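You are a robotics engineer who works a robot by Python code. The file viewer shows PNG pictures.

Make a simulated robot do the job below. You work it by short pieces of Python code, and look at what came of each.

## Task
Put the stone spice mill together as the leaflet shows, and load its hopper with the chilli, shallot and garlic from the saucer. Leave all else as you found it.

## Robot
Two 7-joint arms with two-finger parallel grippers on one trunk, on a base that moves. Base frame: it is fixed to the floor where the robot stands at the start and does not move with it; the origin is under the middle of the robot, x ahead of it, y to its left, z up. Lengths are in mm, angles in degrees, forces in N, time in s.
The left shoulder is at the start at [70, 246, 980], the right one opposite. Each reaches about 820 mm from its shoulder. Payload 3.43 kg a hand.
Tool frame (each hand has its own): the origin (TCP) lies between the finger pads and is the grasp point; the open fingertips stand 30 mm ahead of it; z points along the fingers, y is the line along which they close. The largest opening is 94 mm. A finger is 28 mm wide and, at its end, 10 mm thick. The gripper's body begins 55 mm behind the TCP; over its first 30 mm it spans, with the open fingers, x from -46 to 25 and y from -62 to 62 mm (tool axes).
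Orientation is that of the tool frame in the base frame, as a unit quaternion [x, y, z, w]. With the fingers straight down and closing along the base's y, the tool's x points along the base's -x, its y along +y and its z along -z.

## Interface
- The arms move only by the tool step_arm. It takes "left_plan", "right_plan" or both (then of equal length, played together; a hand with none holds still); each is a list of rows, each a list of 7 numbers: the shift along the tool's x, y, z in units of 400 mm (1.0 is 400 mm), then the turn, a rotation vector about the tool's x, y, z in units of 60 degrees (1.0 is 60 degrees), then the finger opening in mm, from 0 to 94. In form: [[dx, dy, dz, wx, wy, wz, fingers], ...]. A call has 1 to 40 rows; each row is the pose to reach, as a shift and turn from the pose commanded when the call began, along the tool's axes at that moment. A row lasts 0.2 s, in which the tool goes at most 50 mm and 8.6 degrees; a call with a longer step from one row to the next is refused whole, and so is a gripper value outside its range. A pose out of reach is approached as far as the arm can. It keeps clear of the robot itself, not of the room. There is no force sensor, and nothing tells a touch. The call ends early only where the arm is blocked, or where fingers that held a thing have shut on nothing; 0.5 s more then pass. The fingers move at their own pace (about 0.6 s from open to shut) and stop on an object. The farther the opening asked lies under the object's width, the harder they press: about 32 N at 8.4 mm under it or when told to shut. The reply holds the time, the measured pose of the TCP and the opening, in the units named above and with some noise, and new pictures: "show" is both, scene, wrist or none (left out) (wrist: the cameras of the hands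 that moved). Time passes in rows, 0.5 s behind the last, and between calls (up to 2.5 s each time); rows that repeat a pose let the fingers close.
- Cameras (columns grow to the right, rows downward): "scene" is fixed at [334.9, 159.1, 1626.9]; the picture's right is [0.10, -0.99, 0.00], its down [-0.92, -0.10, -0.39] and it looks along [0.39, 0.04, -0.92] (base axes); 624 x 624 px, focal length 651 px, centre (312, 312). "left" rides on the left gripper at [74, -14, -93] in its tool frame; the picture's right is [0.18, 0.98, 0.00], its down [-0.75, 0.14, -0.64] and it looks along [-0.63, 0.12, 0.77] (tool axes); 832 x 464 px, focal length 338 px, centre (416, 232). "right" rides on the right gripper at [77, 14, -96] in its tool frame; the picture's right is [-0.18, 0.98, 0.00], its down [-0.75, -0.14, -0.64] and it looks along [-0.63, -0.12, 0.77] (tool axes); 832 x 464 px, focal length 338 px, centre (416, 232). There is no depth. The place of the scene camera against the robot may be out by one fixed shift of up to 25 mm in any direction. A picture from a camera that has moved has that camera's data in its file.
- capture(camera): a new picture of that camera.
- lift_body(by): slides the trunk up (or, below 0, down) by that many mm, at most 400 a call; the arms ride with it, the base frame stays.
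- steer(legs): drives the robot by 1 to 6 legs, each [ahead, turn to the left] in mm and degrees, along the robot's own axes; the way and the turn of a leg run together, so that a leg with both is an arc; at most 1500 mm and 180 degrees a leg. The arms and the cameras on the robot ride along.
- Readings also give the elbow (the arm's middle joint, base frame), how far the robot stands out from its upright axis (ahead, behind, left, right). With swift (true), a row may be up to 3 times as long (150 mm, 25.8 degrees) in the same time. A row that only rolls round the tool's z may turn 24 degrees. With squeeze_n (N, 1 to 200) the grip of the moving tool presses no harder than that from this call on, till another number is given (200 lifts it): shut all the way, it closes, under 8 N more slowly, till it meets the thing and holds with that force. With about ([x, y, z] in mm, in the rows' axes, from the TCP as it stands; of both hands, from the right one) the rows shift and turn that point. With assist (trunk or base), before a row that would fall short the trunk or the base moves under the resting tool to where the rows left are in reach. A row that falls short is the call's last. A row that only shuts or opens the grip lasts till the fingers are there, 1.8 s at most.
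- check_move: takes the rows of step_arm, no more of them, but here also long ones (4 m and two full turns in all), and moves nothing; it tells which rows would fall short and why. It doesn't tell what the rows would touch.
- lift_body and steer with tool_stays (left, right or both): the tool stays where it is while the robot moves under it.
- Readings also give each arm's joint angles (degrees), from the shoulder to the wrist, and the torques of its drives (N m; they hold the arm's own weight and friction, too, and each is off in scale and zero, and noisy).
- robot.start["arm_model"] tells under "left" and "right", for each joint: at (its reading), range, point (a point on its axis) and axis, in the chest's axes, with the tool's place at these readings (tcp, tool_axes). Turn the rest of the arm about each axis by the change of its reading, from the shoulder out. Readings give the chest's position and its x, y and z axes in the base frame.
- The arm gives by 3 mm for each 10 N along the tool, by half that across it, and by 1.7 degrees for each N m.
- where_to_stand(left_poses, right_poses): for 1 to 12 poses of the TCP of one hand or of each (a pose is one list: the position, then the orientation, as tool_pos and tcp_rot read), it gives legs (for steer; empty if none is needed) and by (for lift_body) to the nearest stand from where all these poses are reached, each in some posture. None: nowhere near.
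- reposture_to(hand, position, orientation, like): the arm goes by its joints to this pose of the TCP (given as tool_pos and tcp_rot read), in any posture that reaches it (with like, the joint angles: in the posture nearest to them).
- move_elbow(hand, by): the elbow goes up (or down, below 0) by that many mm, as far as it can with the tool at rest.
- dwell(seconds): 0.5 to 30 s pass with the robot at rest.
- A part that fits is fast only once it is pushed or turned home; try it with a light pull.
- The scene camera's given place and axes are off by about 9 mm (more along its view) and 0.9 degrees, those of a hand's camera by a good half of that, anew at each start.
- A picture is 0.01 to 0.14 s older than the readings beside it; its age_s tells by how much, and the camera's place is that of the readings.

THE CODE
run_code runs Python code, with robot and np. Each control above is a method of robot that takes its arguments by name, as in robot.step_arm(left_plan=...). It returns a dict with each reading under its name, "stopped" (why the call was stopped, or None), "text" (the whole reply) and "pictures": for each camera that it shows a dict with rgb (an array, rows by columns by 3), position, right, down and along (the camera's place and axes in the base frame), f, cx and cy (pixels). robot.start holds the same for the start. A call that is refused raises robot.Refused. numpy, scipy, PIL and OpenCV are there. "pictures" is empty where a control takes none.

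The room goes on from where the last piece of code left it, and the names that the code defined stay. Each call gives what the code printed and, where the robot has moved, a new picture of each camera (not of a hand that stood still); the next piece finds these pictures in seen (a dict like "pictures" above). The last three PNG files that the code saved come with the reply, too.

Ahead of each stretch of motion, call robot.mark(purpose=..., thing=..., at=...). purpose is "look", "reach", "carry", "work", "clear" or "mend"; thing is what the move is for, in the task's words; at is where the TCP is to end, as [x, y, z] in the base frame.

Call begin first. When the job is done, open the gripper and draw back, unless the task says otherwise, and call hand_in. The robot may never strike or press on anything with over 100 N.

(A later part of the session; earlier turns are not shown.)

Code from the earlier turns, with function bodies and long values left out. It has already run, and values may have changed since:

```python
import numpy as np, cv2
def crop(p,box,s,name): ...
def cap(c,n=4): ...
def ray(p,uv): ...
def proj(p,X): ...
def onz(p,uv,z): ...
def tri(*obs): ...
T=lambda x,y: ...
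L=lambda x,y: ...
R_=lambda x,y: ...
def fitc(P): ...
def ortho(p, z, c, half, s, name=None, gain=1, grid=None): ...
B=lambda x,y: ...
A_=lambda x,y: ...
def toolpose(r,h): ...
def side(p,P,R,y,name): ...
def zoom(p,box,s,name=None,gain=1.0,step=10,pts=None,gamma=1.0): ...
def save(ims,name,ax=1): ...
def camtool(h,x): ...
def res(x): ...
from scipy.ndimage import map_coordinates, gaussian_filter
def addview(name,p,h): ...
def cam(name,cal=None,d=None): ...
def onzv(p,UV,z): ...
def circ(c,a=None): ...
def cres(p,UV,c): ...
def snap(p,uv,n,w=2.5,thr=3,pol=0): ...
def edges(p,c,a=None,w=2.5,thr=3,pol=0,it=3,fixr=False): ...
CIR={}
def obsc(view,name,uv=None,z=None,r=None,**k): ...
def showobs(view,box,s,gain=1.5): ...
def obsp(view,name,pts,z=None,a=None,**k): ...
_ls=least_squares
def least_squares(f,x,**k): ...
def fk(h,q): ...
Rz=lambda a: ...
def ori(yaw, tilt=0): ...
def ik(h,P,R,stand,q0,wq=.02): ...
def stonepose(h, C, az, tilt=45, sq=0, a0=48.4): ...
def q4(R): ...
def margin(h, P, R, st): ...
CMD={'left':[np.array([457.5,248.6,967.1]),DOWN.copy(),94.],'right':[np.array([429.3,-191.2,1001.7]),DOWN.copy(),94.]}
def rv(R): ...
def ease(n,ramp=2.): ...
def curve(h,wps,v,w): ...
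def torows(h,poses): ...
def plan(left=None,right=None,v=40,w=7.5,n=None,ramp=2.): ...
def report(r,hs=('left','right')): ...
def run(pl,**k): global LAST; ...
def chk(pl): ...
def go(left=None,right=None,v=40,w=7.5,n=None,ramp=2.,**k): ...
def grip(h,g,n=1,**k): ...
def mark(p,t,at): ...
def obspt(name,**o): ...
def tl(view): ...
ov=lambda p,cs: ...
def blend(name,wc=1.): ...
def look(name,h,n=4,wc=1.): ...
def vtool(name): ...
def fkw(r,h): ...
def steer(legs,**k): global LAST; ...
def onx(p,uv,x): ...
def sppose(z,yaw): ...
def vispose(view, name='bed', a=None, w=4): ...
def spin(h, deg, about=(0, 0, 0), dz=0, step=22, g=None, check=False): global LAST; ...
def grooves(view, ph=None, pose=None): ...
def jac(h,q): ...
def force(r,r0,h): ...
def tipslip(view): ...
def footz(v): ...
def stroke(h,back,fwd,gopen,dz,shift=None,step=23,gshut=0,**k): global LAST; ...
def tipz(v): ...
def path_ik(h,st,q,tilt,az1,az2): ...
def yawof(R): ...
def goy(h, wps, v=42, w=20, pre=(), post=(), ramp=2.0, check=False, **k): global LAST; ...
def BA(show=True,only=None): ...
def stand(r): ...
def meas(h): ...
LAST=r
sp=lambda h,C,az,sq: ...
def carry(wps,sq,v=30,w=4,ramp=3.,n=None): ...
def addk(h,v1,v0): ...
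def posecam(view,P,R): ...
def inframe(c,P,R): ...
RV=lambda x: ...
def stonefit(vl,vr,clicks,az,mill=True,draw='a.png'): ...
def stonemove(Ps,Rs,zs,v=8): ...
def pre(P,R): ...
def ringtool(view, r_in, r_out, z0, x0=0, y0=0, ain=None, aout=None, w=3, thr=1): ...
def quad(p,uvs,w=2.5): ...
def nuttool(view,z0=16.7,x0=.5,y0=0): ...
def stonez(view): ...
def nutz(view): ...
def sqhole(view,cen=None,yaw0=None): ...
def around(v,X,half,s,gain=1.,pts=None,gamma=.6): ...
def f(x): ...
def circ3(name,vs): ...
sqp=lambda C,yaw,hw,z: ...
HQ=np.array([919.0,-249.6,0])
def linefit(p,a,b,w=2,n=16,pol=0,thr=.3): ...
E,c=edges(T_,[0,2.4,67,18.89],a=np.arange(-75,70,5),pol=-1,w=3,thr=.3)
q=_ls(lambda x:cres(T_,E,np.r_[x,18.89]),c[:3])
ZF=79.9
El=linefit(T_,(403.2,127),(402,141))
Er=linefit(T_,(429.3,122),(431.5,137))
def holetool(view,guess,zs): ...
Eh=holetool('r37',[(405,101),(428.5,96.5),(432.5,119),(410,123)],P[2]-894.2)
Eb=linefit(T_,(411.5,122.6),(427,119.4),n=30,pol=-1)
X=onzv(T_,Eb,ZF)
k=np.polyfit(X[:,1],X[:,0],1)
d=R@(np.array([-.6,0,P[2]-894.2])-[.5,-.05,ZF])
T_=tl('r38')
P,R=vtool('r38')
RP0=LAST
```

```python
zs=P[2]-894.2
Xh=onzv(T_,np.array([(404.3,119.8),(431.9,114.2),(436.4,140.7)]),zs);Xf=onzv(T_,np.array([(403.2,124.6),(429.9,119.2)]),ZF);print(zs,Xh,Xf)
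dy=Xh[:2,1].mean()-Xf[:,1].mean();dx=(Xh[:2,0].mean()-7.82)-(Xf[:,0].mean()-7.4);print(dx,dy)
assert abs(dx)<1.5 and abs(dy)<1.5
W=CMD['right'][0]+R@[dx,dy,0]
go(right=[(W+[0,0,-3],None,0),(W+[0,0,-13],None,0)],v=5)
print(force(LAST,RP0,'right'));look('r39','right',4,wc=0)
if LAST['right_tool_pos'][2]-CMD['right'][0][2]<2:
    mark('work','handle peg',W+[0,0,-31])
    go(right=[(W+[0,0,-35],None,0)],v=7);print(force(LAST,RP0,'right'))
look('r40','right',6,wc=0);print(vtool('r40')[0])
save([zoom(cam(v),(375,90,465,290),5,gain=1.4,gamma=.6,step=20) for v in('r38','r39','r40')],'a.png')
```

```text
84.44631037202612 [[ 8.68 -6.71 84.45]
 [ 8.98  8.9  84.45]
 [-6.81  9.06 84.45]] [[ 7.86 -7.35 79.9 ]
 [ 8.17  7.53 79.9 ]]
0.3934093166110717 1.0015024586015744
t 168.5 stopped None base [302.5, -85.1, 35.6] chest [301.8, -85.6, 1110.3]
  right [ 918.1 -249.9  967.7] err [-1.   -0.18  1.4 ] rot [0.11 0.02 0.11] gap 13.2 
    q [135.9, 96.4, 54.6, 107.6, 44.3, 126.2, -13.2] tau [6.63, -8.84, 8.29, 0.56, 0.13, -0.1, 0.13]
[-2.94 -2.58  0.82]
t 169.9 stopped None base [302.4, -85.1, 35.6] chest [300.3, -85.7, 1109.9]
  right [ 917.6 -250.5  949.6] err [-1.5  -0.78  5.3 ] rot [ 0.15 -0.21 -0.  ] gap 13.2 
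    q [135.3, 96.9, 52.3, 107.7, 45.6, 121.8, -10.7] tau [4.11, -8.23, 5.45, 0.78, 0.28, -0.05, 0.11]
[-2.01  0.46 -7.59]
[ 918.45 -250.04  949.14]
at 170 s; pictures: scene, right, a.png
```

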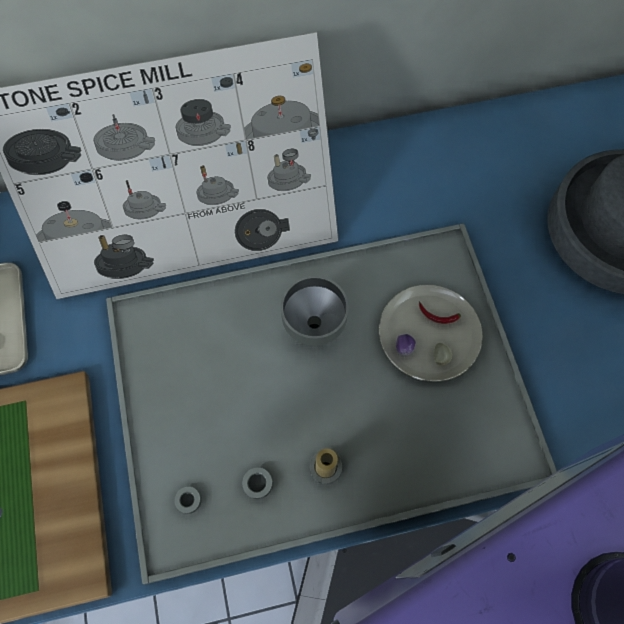

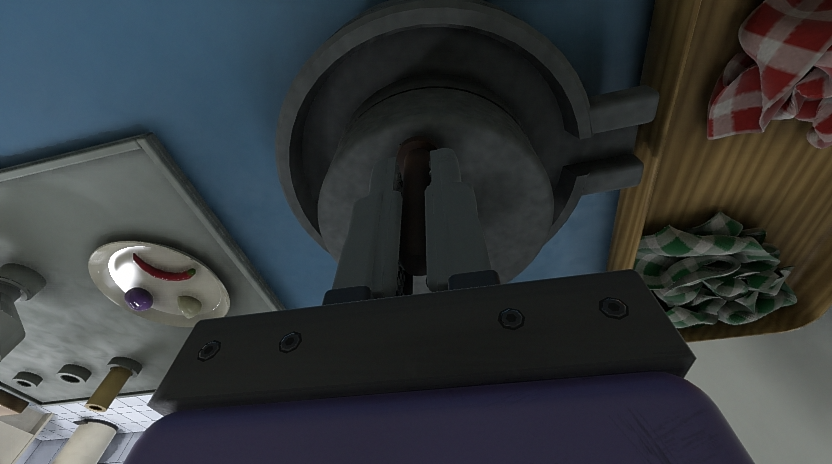

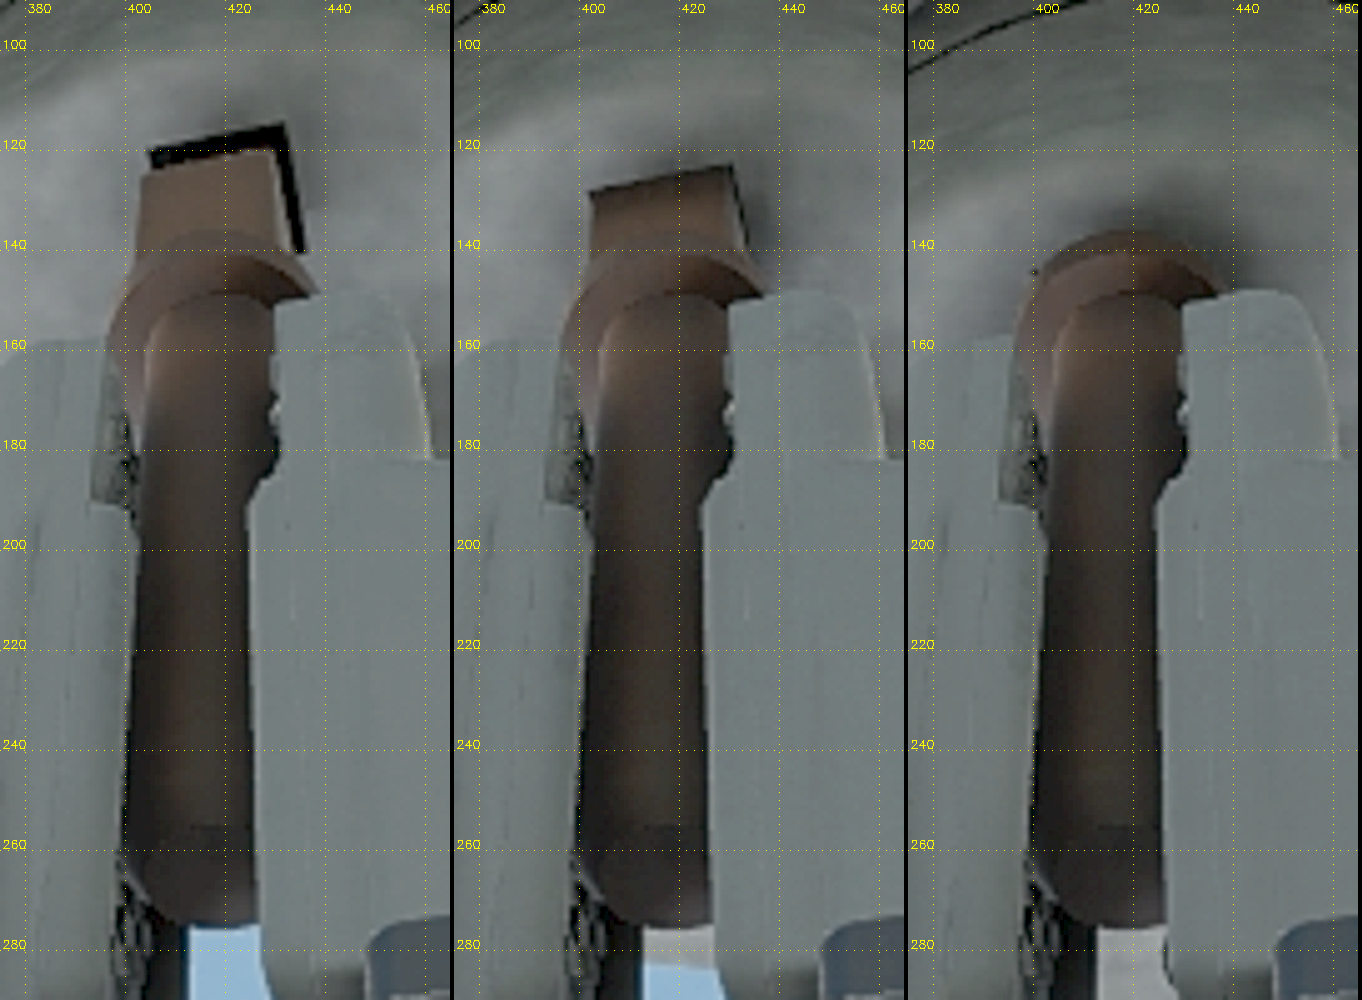

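```python
def rimtool(view):
    # mill's inner rim edge in the tool frame
    T_=tl(view);P,R=vtool(view);x=R.T@(np.array([871,-265.5,843.5])-P)
    for it in range(3):
        a=np.arange(0,360,3.);uv=proj(T_,circ(np.r_[x,99.66],a));wa=np.degrees(np.arctan2(*(circ([0,0,0,1],a)@R.T)[:,1::-1].T))
        ok=(uv[:,1]>4)&(uv[:,1]<190)&(np.abs((wa+63+180)%360-180)>16)&((np.abs(uv[:,0]-420)>110)|(uv[:,1]<70))
        E,c=edges(T_,np.r_[x,99.66],a=a[ok],w=3,pol=1,thr=.5);x=_ls(lambda y:cres(T_,E,np.r_[y,99.66]),x,loss='cauchy',f_scale=.3).x
    return x
print([rimtool(v) for v in('r38','r39','r40')])
go(right=[(W+[0,0,-43],None,0)],v=5);print(force(LAST,RP0,'right'));look('r41','right',6,wc=0);print(rimtool('r41'))
z=vtool('r41')[0][2]
go(right=[(np.r_[W[:2],z+2.5],None,0)],v=7);print(force(LAST,RP0,'right'));look('r42','right',6,wc=0);print(rimtool('r42'))
save([zoom(cam(v),(375,90,465,290),5,gain=1.4,gamma=.6,step=20) for v in('r40','r41','r42')],'a.png')
```

```text
[array([-49.53,   2.73, 134.82]), array([-49.43,   1.61, 123.57]), array([-50.24,   1.06, 105.21])]
t 171.1 stopped None base [302.4, -85.1, 35.6] chest [299.4, -86.3, 1110.7]
  right [ 918.1 -249.6  947.8] err [-1.    0.12 11.5 ] rot [ 0.08 -0.57  0.11] gap 13.3 
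    q [135.2, 96.8, 52.0, 107.6, 45.8, 121.0, -10.3] tau [-0.39, -4.86, 0.24, 0.9, 0.65, -0.07, 0.1]
[ -4.33  -0.93 -20.82]
[-51.1    1.24 104.03]
t 172.4 stopped None base [302.5, -85.1, 35.6] chest [301.8, -85.5, 1110.2]
  right [ 918.1 -249.9  949.9] err [-1.   -0.18  0.11] rot [ 0.13 -0.1   0.11] gap 13.2 
    q [135.4, 97.1, 52.6, 108.0, 45.4, 122.4, -11.0] tau [7.36, -9.33, 8.49, 0.91, 0.19, 0.23, 0.12]
[-3.79 -1.71  2.55]
[-50.15   1.5  105.85]
at 172 s; pictures: scene, a.png
```

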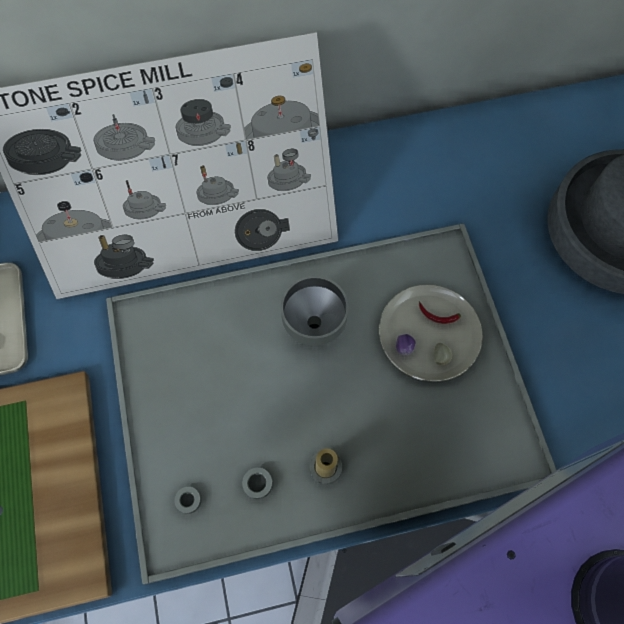

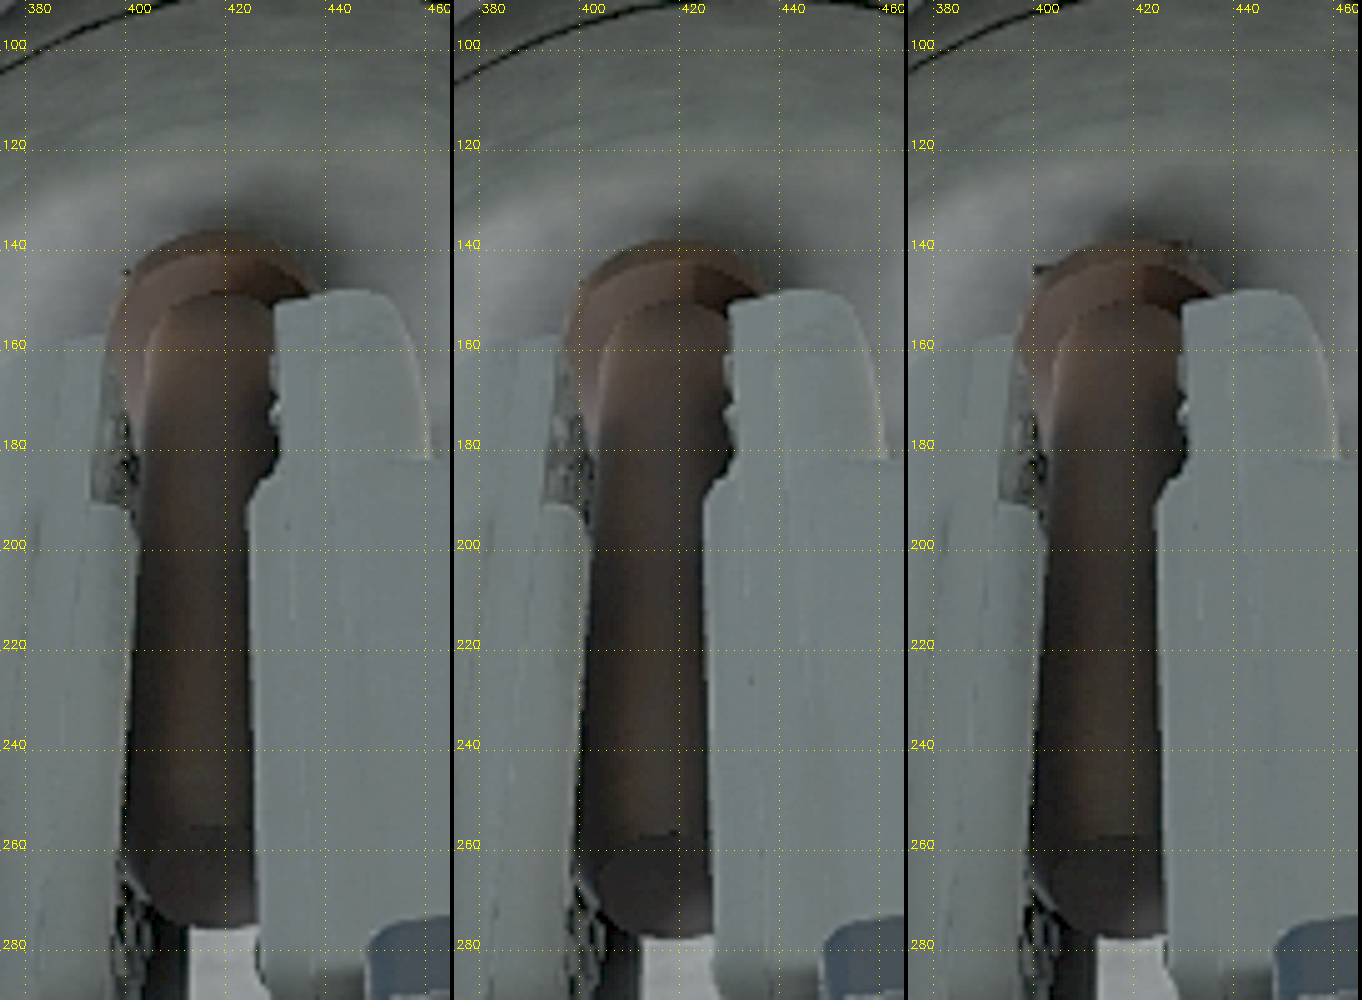

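```python
T_=tl('r38')
for nm,v0 in(('collar top',140.7),('collar bottom',136.0)):
    T2=tl('r40');z=onx(T2,(418.5,v0),11.5)[2];E,c=edges(T2,[.5,0,z,11],a=np.arange(-40,41,4),w=1.2,thr=.1,it=1)
    print(nm,z,_ls(lambda x:cres(T2,E,np.array([.5,0,x[0],11])),[z],loss='cauchy',f_scale=.3).x)
print('hole edge r39',onx(tl('r39'),(402.3,127.7),8.3),onx(tl('r39'),(431,122.4),8.3),rimtool('r39')[2])
ims=[]
for v in('r40','r41','r42'):
    ims.append(zoom(cam(v),(392,125,442,165),10,gain=2.0,gamma=.7))
save(ims,'a.png')
save([np.rot90(zoom(cam('l17'),(70,185,140,240),10,gain=1.4,step=0),2),np.rot90(zoom(cam('l17'),(15,70,100,145),10,gain=1.4,step=0),2)],'b.png')
```

```text
collar top 47.745688616400656 [48.3]
collar bottom 52.97890492247299 [53.47]
hole edge r39 [ 8.3  -7.56 74.69] [ 8.3   8.02 74.86] 123.57016977380636
at 172 s; pictures: a.png, b.png
```

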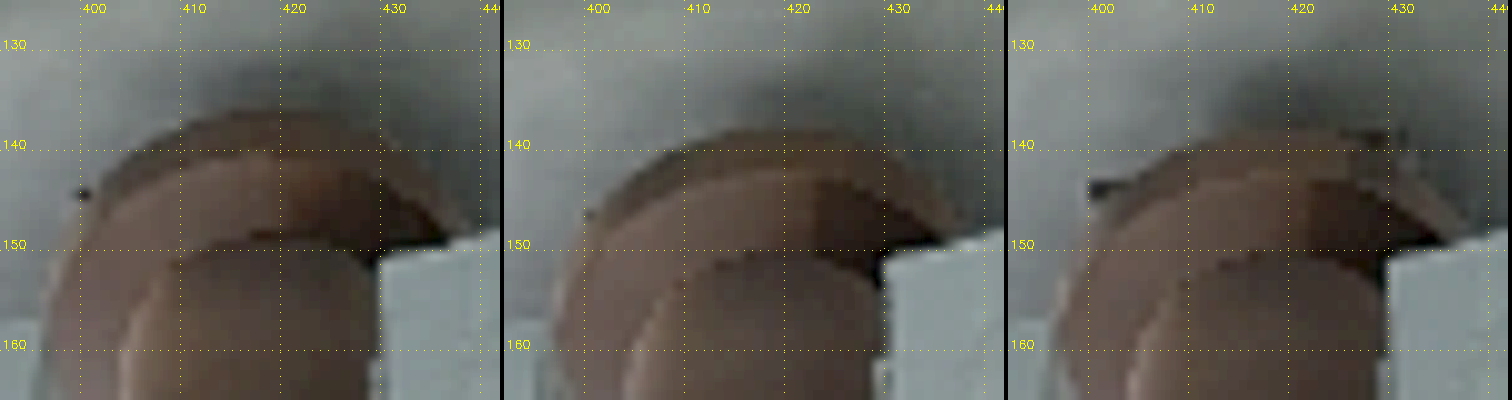

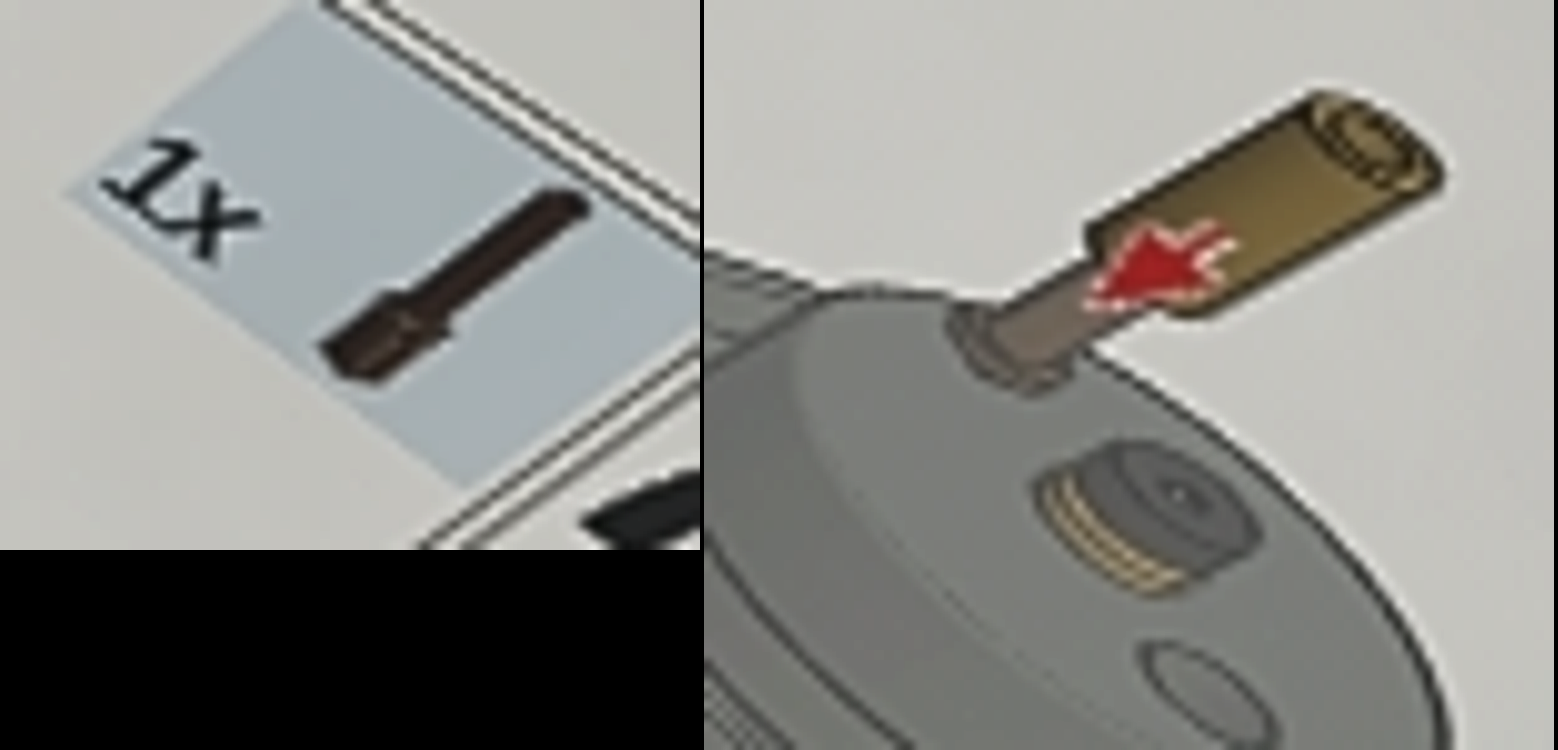

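```python
P=CMD['right'][0].copy();R=CMD['right'][1]
mark('work','handle peg',P+[0,0,-20])
run({'right':[(P+[0,0,-2.2],R,0.),(P+[0,0,-2.2],R,18.),(P+[0,0,-8],R,18.),(P+[0,0,-15],R,18.),(P+[0,0,-19.2],R,18.),(P+[0,0,-19.2],R,0.)]})
look('r43','right',6,wc=0);print(rimtool('r43'),force(LAST,RP0,'right'))
P=CMD['right'][0].copy()
go(right=[(P+[0,0,28],None,0)],v=12)
look('r44','right',6);print(rimtool('r44'));RP1=LAST
save([zoom(cam(v),(380,115,460,195),8,gain=1.8,gamma=.7) for v in('r43','r44')],'a.png')
```

```text
t 174.2 stopped None base [302.5, -85.1, 35.6] chest [300.6, -86.2, 1110.4]
  right [ 917.4 -250.8  931.3] err [-1.7  -1.08  0.71] rot [ 0.16 -0.32  0.11] gap 13.2 
    q [134.8, 97.8, 50.5, 108.4, 46.2, 118.5, -8.9] tau [5.01, -8.39, 6.98, 0.75, 0.14, 0.1, 0.08]
[-49.53   1.04  88.55] [-3.49 -1.82 -2.88]
t 175.6 stopped None base [302.4, -85.1, 35.6] chest [301.6, -84.8, 1109.9]
  right [ 917.1 -250.2  958.3] err [-2.   -0.48 -0.29] rot [ 0.26 -0.19  0.11] gap 13.2 
    q [135.6, 97.0, 53.7, 108.1, 44.7, 124.2, -12.0] tau [7.22, -9.69, 8.71, -0.04, 0.06, 0.07, 0.07]
[-49.36   1.32 114.23]
at 176 s; pictures: scene, right, a.png
```

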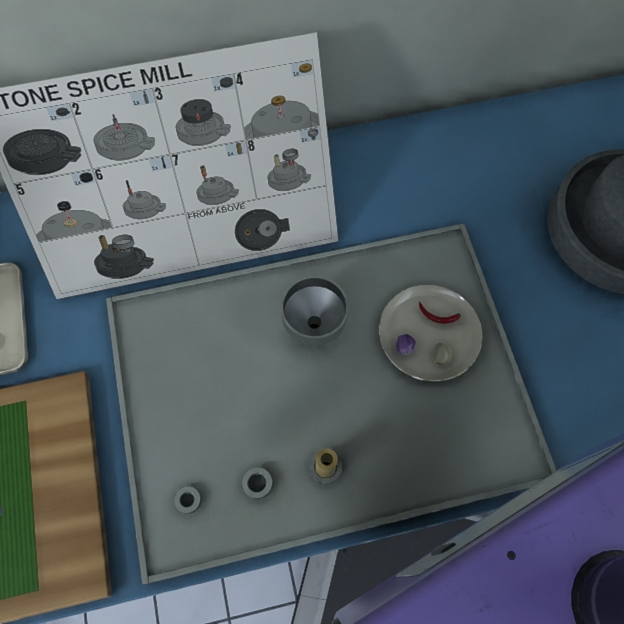

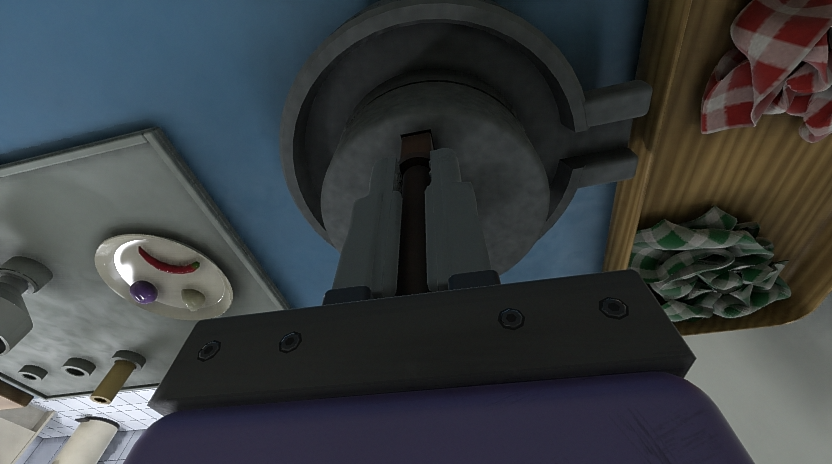

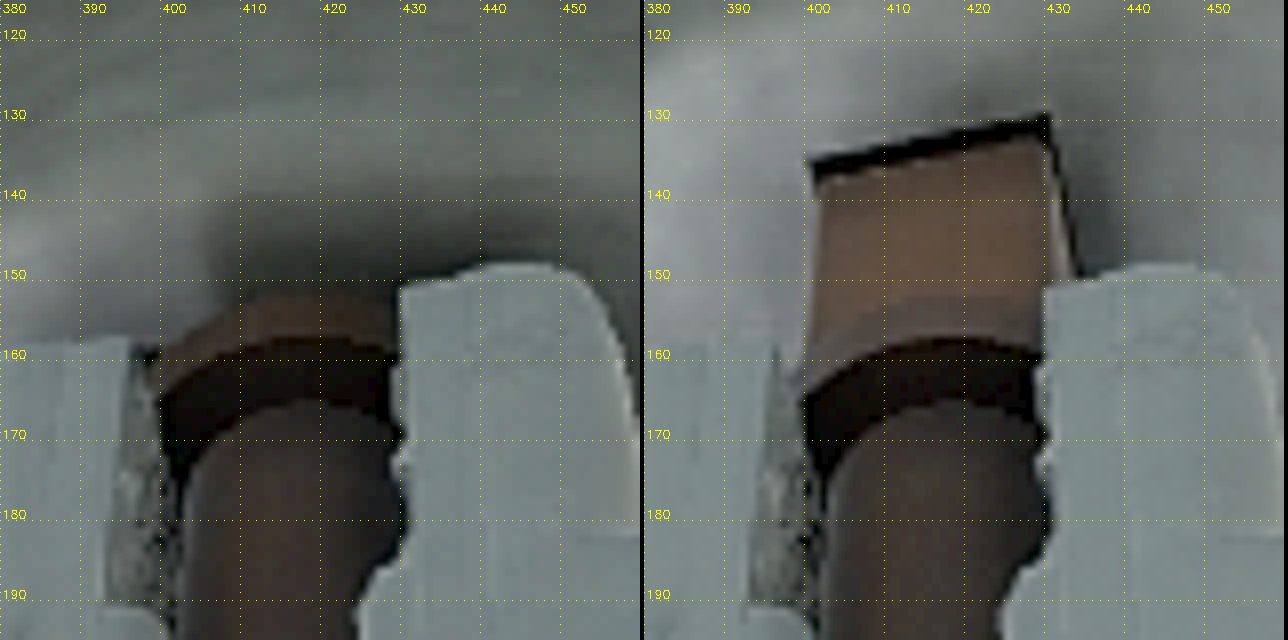

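```python
print('collar',onx(tl('r44'),(418,157),11.5),onx(tl('r44'),(418,151.5),11.5),'foot',onx(tl('r44'),(416,134.7),8.1))
go(right=[(P+[0,0,-17],None,0)],v=7)
look('r45','right',6,wc=0);print(rimtool('r45'),force(LAST,RP1,'right'))
save([zoom(cam(v),(380,115,460,195),8,gain=2,gamma=.7) for v in('r43','r45')],'a.png')
```

```text
collar [11.5   1.64 31.54] [11.5   1.64 36.74] foot [ 8.1  -0.05 62.96]
t 178.0 stopped None base [302.4, -85.1, 35.6] chest [296.2, -85.2, 1111.1]
  right [ 918.5 -249.7  932.8] err [-0.6   0.02 19.21] rot [ 0.05 -1.15 -0.  ] gap 13.2 
    q [134.7, 97.6, 50.0, 108.1, 46.5, 117.0, -8.2] tau [-6.1, -3.25, -5.71, 1.52, 1.4, 0.24, 0.12]
[-50.52   0.91  88.48] [ -3.16   6.61 -40.32]
at 178 s; pictures: scene, right, left, a.png
```

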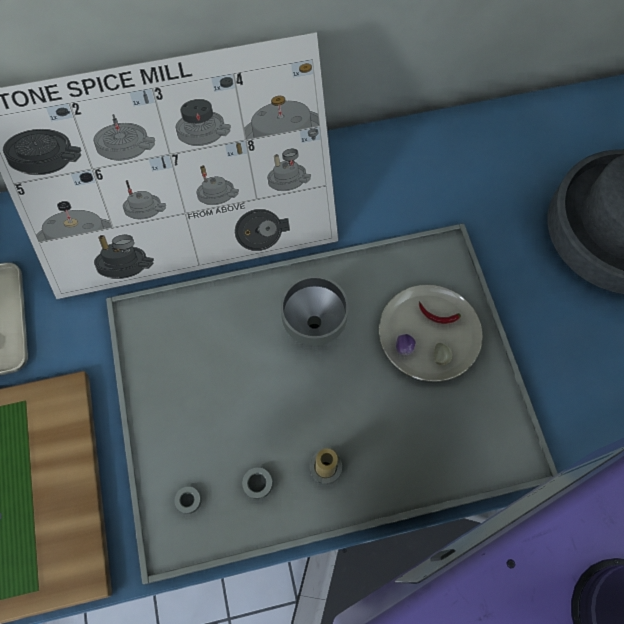

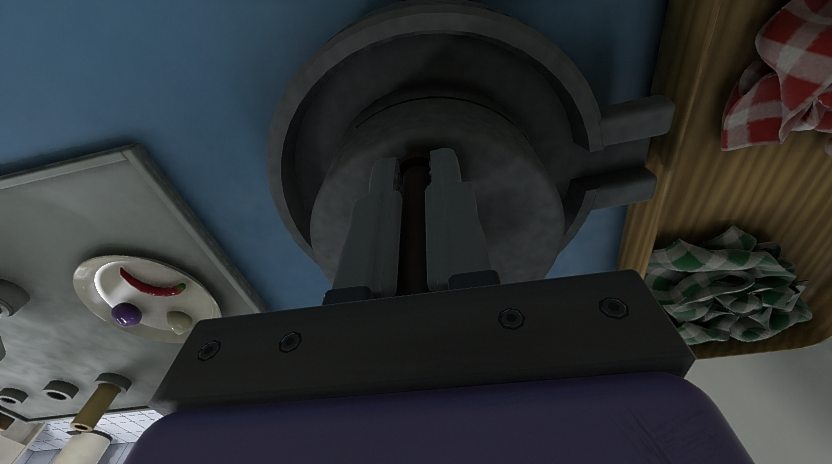

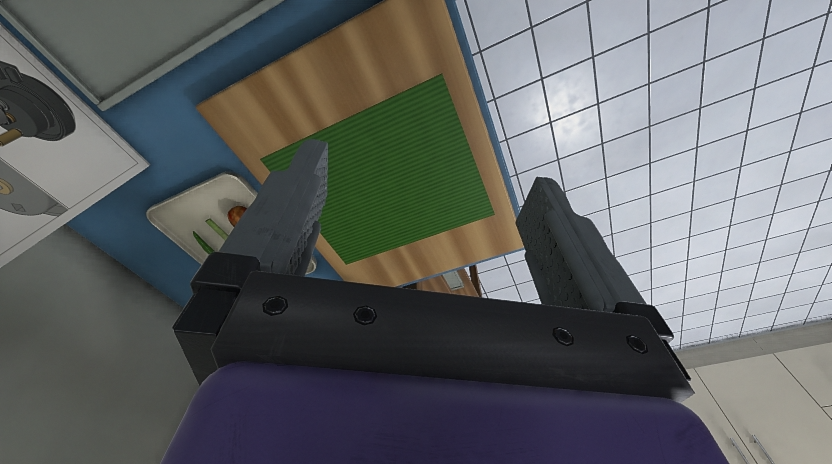

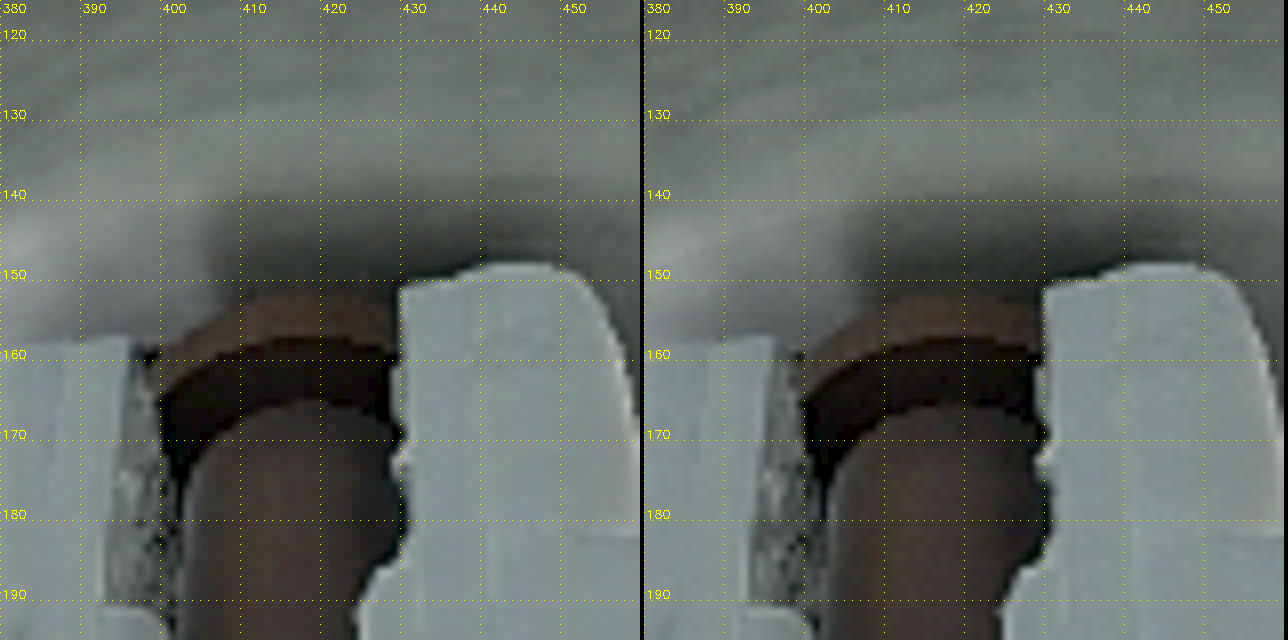

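```python
ims=[]
for v in('r30','r31','r22','r19'):
    C,X=sqhole(v,yaw0=197);c=cam(v);u=proj(c,X.mean(0))
    im=c['rgb'].astype(float).mean(-1);im=np.clip(gaussian_filter(im,.6)/22,0,1)**.8*255;rgb=np.repeat(im[...,None],3,-1).astype(np.uint8)
    ims.append(zoom(rgb,(int(u[0])-36,int(u[1])-36,int(u[0])+36,int(u[1])+36),10,step=0,pts=[proj(c,X-[0,0,d]) for d in(24,26,28,30)]))
save([np.hstack(ims[:2]),np.hstack(ims[2:])],'a.png',0)
```

```text
r30 stone [ 869.75 -265.38  894.25] sq [ 917.64 -250.09  894.25] az 17.7 r 50.27
r31 stone [ 870.33 -265.77  894.34] sq [ 918.14 -250.21  894.34] az 18.0 r 50.28
r22 stone [ 871.13 -263.86  894.12] sq [ 919.28 -249.11  894.12] az 17.0 r 50.36
r19 stone [ 871.79 -264.57  894.34] sq [ 919.95 -249.66  894.34] az 17.2 r 50.41
at 178 s; pictures: a.png
```

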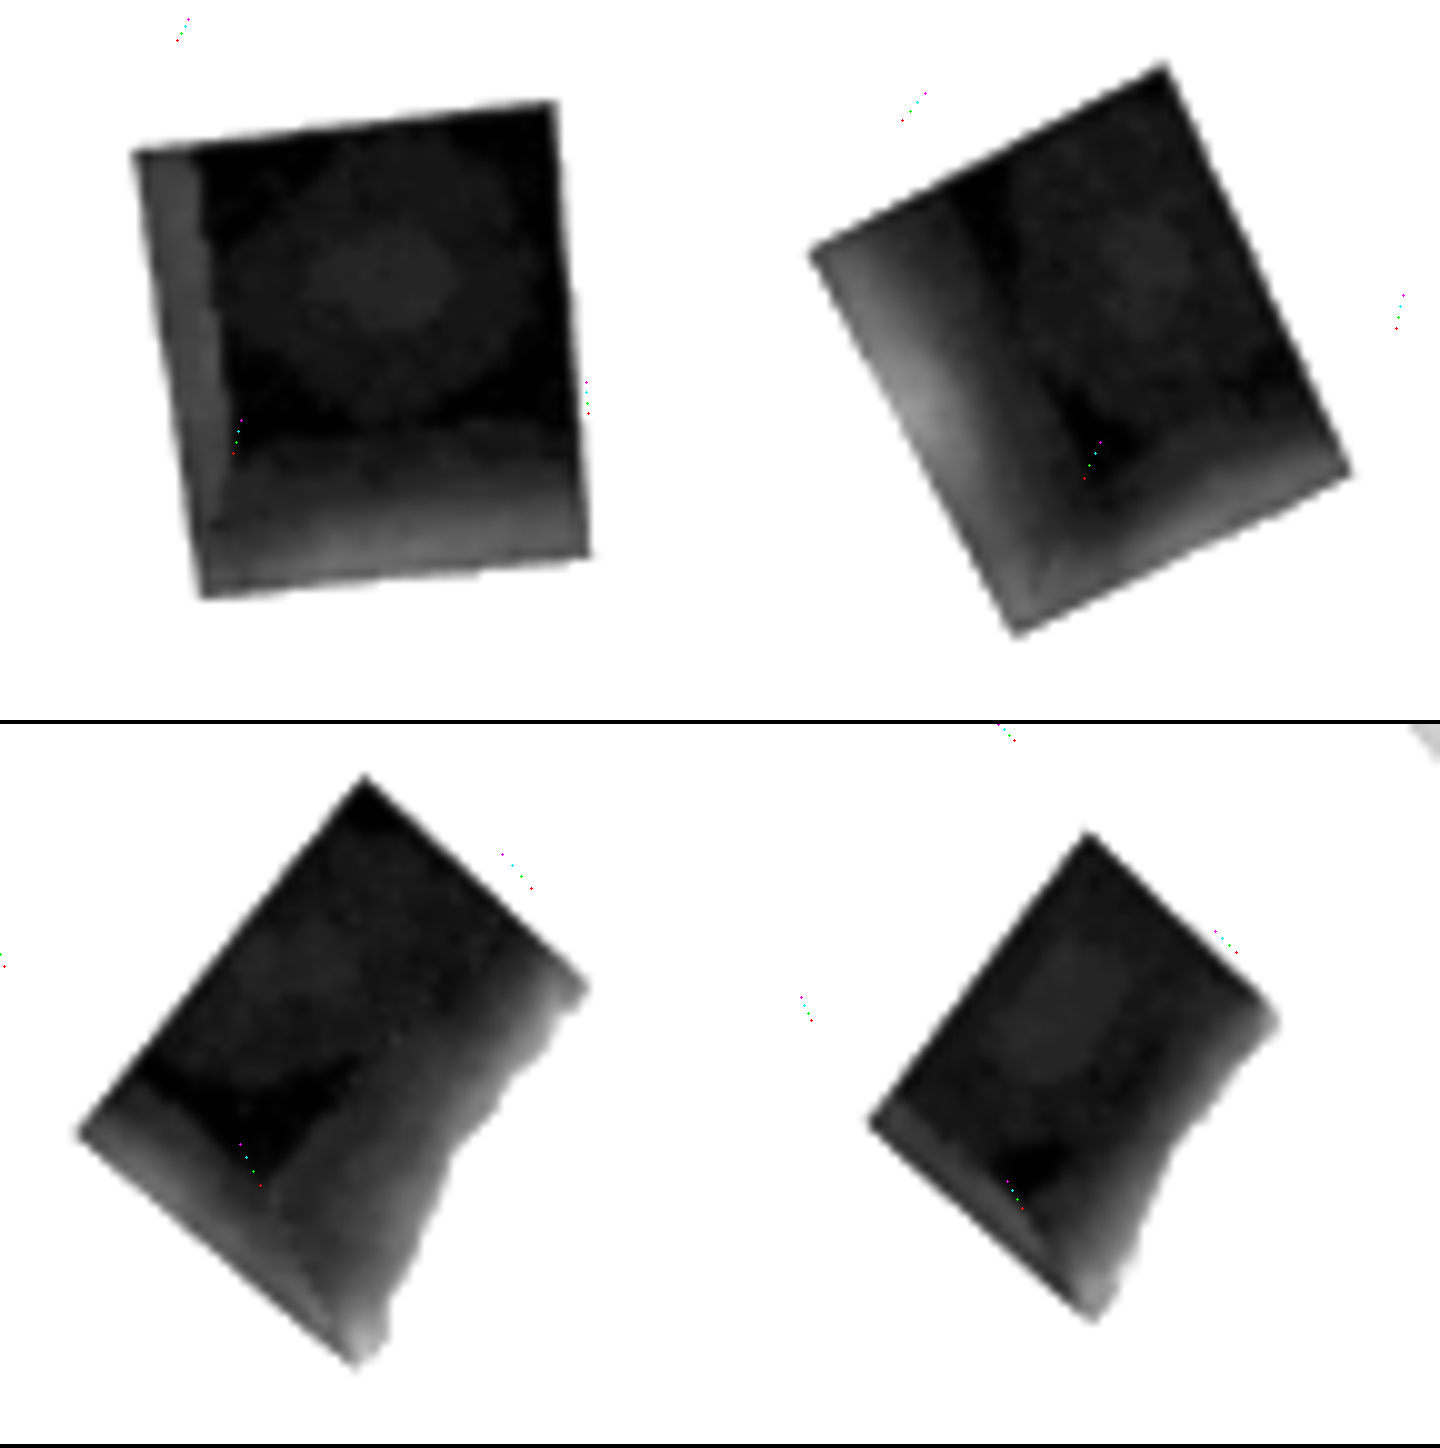

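```python
c=cam('r30');sp1=[onz(c,uv,845) for uv in((690,66),(660,112))];SPAZ=np.degrees(np.arctan2(*(np.mean(sp1,0)-[870,-265.4,0])[1::-1]));print('spout',SPAZ)
ortho(c,845,[880,-320],120,4,'b.png',2,20)
CC=np.array([871.5,-265.2,0]);P0=np.r_[CMD['right'][0][:2],931.5];R0=CMD['right'][1]
arc=lambda a:(CC+Rz(a)@(P0-CC),Rz(a)@R0,0.)
TOT=SPAZ+180-17.6;print(TOT)
chk({'right':[arc(a) for a in np.linspace(0,TOT,15)]})
mark('work','runner stone, by its handle peg',arc(TOT)[0])
run({'right':[(P0+[0,0,-8],R0,0.),arc(0),arc(2),arc(6),arc(10),arc(12)]})
look('r46','right',4,wc=0);print(force(LAST,RP1,'right'));P,R=vtool('r46');print(P+R@rimtool('r46'))
```

```text
spout -69.25125669375207
93.14874330624792
15 rows: every row is in reach
t 179.8 stopped None base [302.4, -85.2, 35.6] chest [302.0, -87.7, 1109.5]
  right [ 914.6 -244.3  931.5] err [-0.24 -4.14  0.  ] rot [-0.61 -0.39 -0.42] gap 13.2 
    q [134.1, 96.3, 50.5, 109.2, 46.7, 118.1, -18.2] tau [6.13, -9.57, 6.83, 3.57, 2.3, 0.29, 0.01]
[-6.37  8.86 -4.14]
[ 870.99 -265.84  843.18]
at 180 s; pictures: scene, right, left, b.png
```

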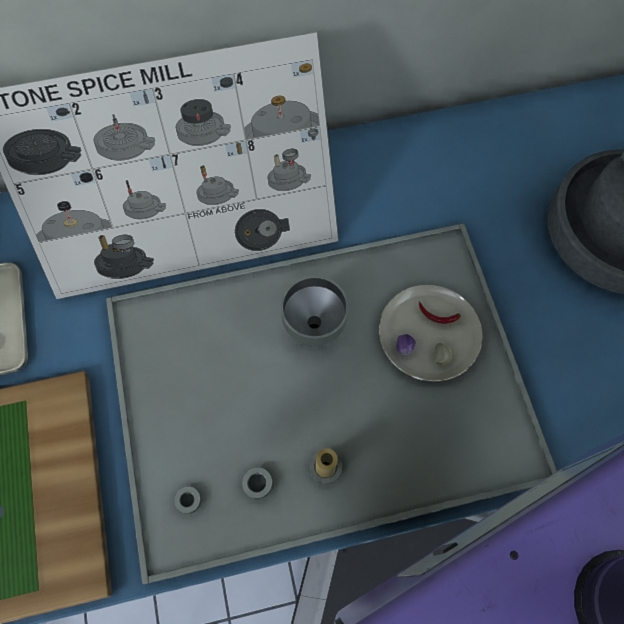

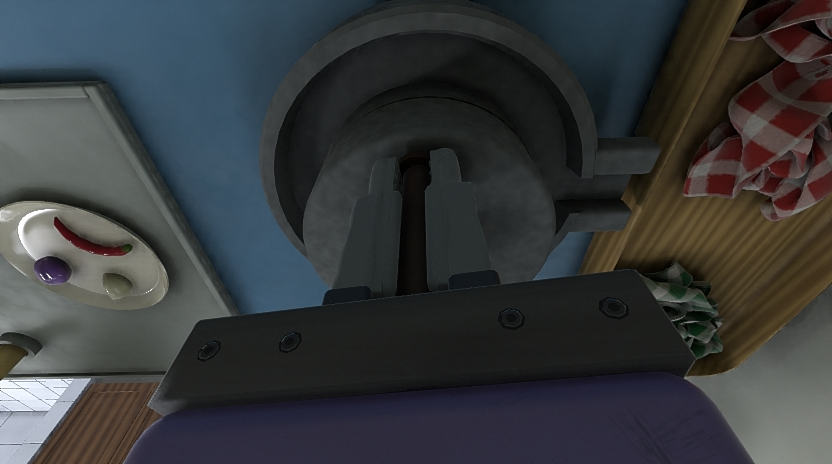

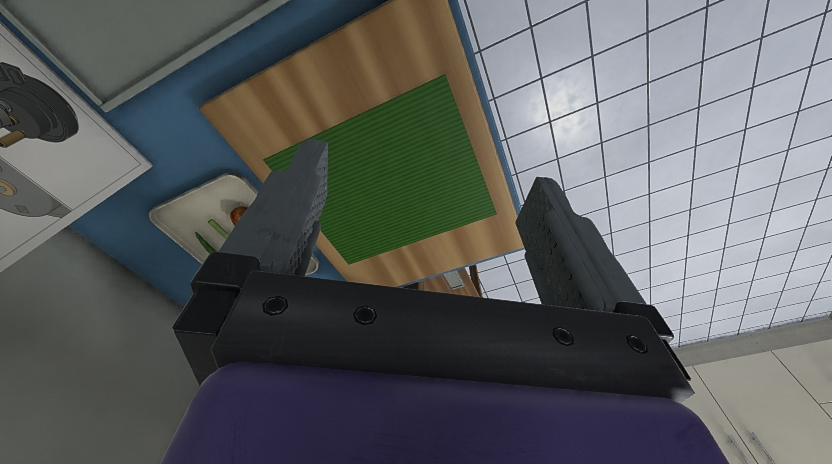

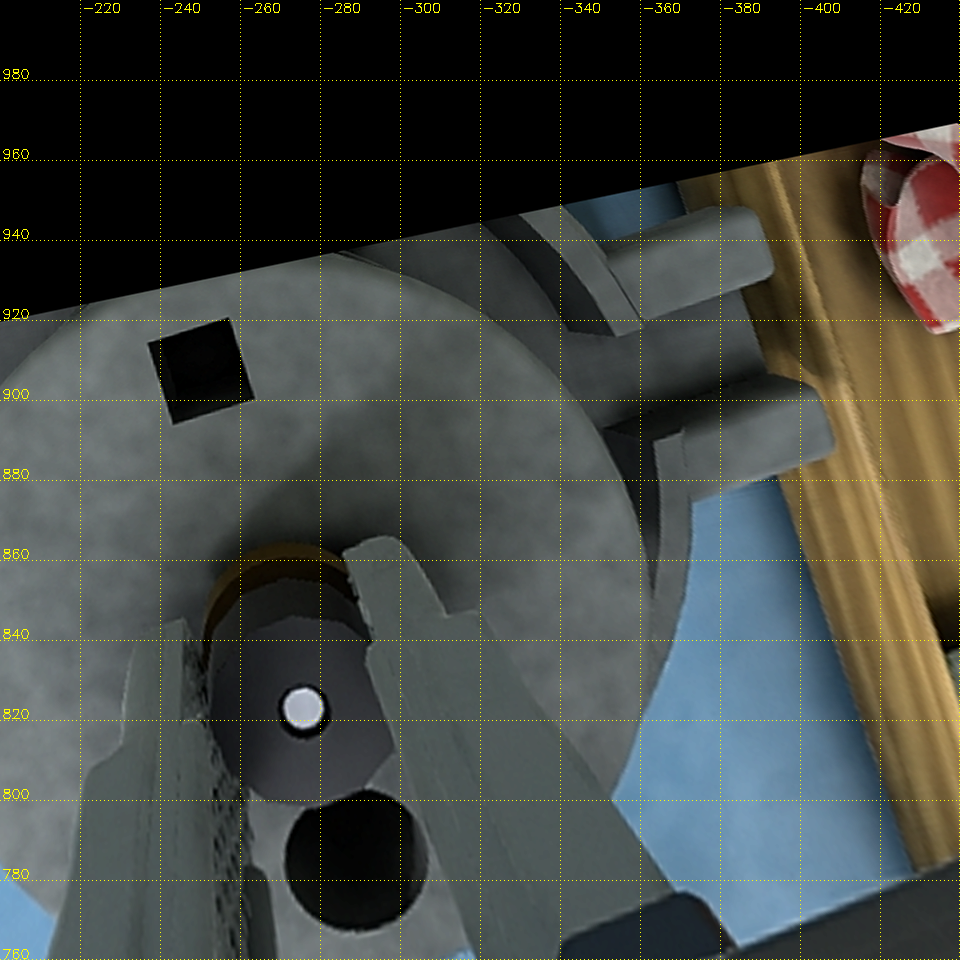

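```python
an=12+(TOT+3.5-12)*ease(13,2.)
run({'right':[arc(a) for a in an]+[arc(TOT)]})
look('r47','right',4,wc=0);P,R=vtool('r47');print(P+R@rimtool('r47'),np.degrees(np.arctan2(*(P-[870.7,-265.6,0])[1::-1])))
PEG=np.r_[(P+R@[.5,0,0])[:2],0];PEGC=CMD['right'][0].copy()
mark('clear','handle peg',PEGC+[0,0,85])
grip('right',34)
SL=CIR['sl_in'][:3]*[1,1,0]
mark('reach','handle sleeve',SL+[0,0,852])
pl=plan(right=[(PEGC+[0,0,80],None,40),(PEGC+[-30,45,98],None,42),([660,60,985],None,42),(SL+[0.5,1,905],ori(-70),42)],v=42)
print([p[0].round().tolist() for p in pl['right']]);q=chk(pl)
if 'every row' in q['text']:
    run(pl);look('r48','right',6);obsc('r48','sl_in',pol=1,w=5);print(CIR['sl_in'],vtool('r48')[0],CMD['right'][0])
```

```text
t 183.1 stopped None base [302.4, -85.2, 35.6] chest [303.7, -86.1, 1110.8]
  right [ 855.  -220.7  931.4] err [ 1.57 -2.18 -0.1 ] rot [ 0.17 -0.96  0.16] gap 13.1 
    q [128.4, 102.1, 57.4, 123.6, 44.4, 120.9, -92.4] tau [3.73, -6.35, 5.61, 1.98, 1.73, 1.97, 0.24]
[ 870.31 -267.04  842.64] 109.09359830811637
t 184.2 stopped None base [302.4, -85.2, 35.6] chest [301.3, -85.1, 1110.3]
  right [ 852.3 -218.4  932.2] err [-1.13  0.12  0.7 ] rot [0.07 0.09 0.1 ] gap 33.8 
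    q [128.3, 101.9, 57.2, 123.4, 44.9, 121.5, -92.6] tau [5.61, -7.35, 7.77, 0.67, 0.11, -0.01, 0.08]
[[853.0, -219.0, 942.0], [853.0, -219.0, 973.0], [853.0, -218.0, 1013.0], [833.0, -187.0, 1028.0], [810.0, -153.0, 1029.0], [789.0, -119.0, 1026.0], [769.0, -84.0, 1022.0], [749.0, -49.0, 1016.0], [727.0, -16.0, 1009.0], [704.0, 16.0, 1000.0], [677.0, 45.0, 991.0], [647.0, 69.0, 980.0], [614.0, 90.0, 968.0], [581.0, 108.0, 954.0], [546.0, 122.0, 938.0], [511.0, 134.0, 922.0], [485.0, 141.0, 909.0], [476.0, 143.0, 905.0]]
18 rows: every row is in reach
t 188.4 stopped None base [302.5, -85.1, 35.6] chest [301.5, -84.8, 1109.9]
  right [476.6 140.5 905.6] err [ 0.32 -2.18  0.6 ] rot [ 0.19 -0.13 -0.05] gap 43.1 
    q [99.5, 4.3, 81.8, 115.3, 66.6, 94.9, 7.0] tau [10.65, 0.79, 8.49, -0.95, 0.11, -0.07, 0.12]
r48 sl_in 45 [475.16 142.1  850.91   7.68] rms 0.12
[475.78 141.68 850.91   7.62] [476.7  141.81 904.72] [476.28 142.68 905.  ]
at 188 s; pictures: scene, right
```

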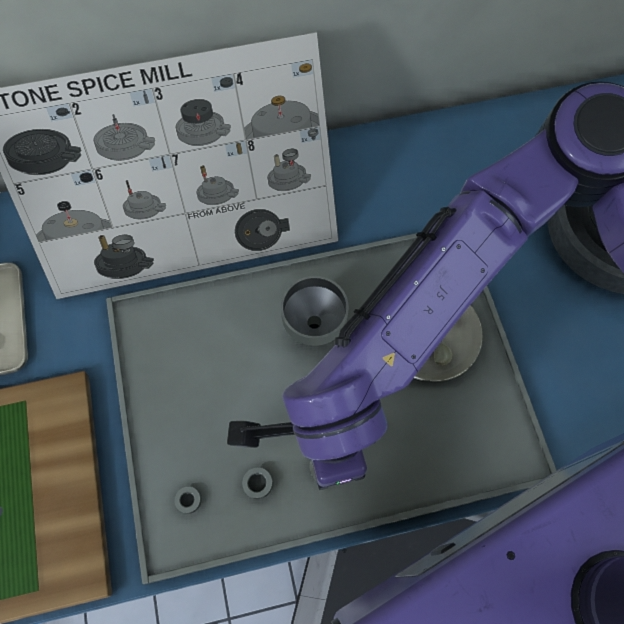

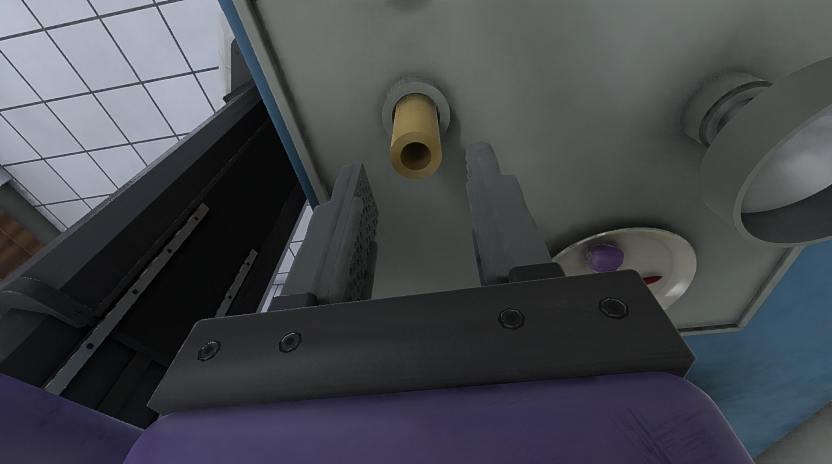

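```python
go(right=[([475.4,142.6,836.5],None,38)],v=25)
grip('right',0);look('r49','right',4)
if 22<LAST['right_finger_gap']<30:
    mark('carry','handle sleeve',PEG+[0,0,950])
    P=CMD['right'][0].copy()
    pl=plan(right=[(P+[0,0,42],None,0),([560,125,960],None,0),([740,-15,1045],None,0),([854.5,-218.8,1057],ori(-70),0)],v=42,w=8,ramp=2.5);q=chk(pl)
    print([p[0].round().tolist() for p in pl['right']])
    if 'every row' in q['text']:
        run(pl);look('r50','right',8)
        save([zoom(cam(v),(350,80,490,300),5,gain=1.4,gamma=.7,step=20) for v in('r49','r50')],'a.png')
```

```text
t 189.9 stopped None base [302.5, -85.1, 35.6] chest [301.5, -84.7, 1109.9]
  right [475.2 141.  835.9] err [-0.2 -1.6 -0.6] rot [ 0.19 -0.13 -0.05] gap 40.1 
    q [93.1, 2.1, 74.1, 113.0, 60.5, 88.4, 10.8] tau [10.61, 0.62, 7.97, 0.37, 0.0, -0.11, 0.12]
t 190.5 stopped None base [302.5, -85.1, 35.6] chest [301.5, -84.8, 1109.9]
  right [475.4 141.1 835.7] err [ 0.  -1.5 -0.8] rot [ 0.19 -0.13 -0.05] gap 24.4 
    q [93.1, 2.2, 74.1, 112.9, 60.5, 88.4, 10.7] tau [11.19, 0.01, 7.71, 0.23, 0.09, -0.01, 0.06]
18 rows: every row is in reach
[[475.0, 143.0, 845.0], [475.0, 143.0, 871.0], [488.0, 140.0, 907.0], [520.0, 135.0, 934.0], [554.0, 127.0, 956.0], [588.0, 114.0, 978.0], [620.0, 95.0, 996.0], [651.0, 72.0, 1013.0], [681.0, 46.0, 1027.0], [710.0, 18.0, 1037.0], [737.0, -12.0, 1045.0], [763.0, -45.0, 1048.0], [787.0, -79.0, 1052.0], [808.0, -115.0, 1054.0], [827.0, -152.0, 1056.0], [843.0, -188.0, 1057.0], [852.0, -211.0, 1057.0], [855.0, -219.0, 1057.0]]
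t 194.6 stopped None base [302.5, -85.1, 35.6] chest [301.6, -85.1, 1110.5]
  right [ 850.5 -219.5 1056. ] err [-4.  -0.7 -1. ] rot [ 0.19 -0.13 -0.05] gap 24.4 
    q [140.9, 94.9, 64.7, 118.0, 36.4, 150.9, -110.9] tau [5.99, -8.79, 7.6, -0.98, 0.09, 0.09, 0.07]
at 195 s; pictures: scene, right, a.png
```

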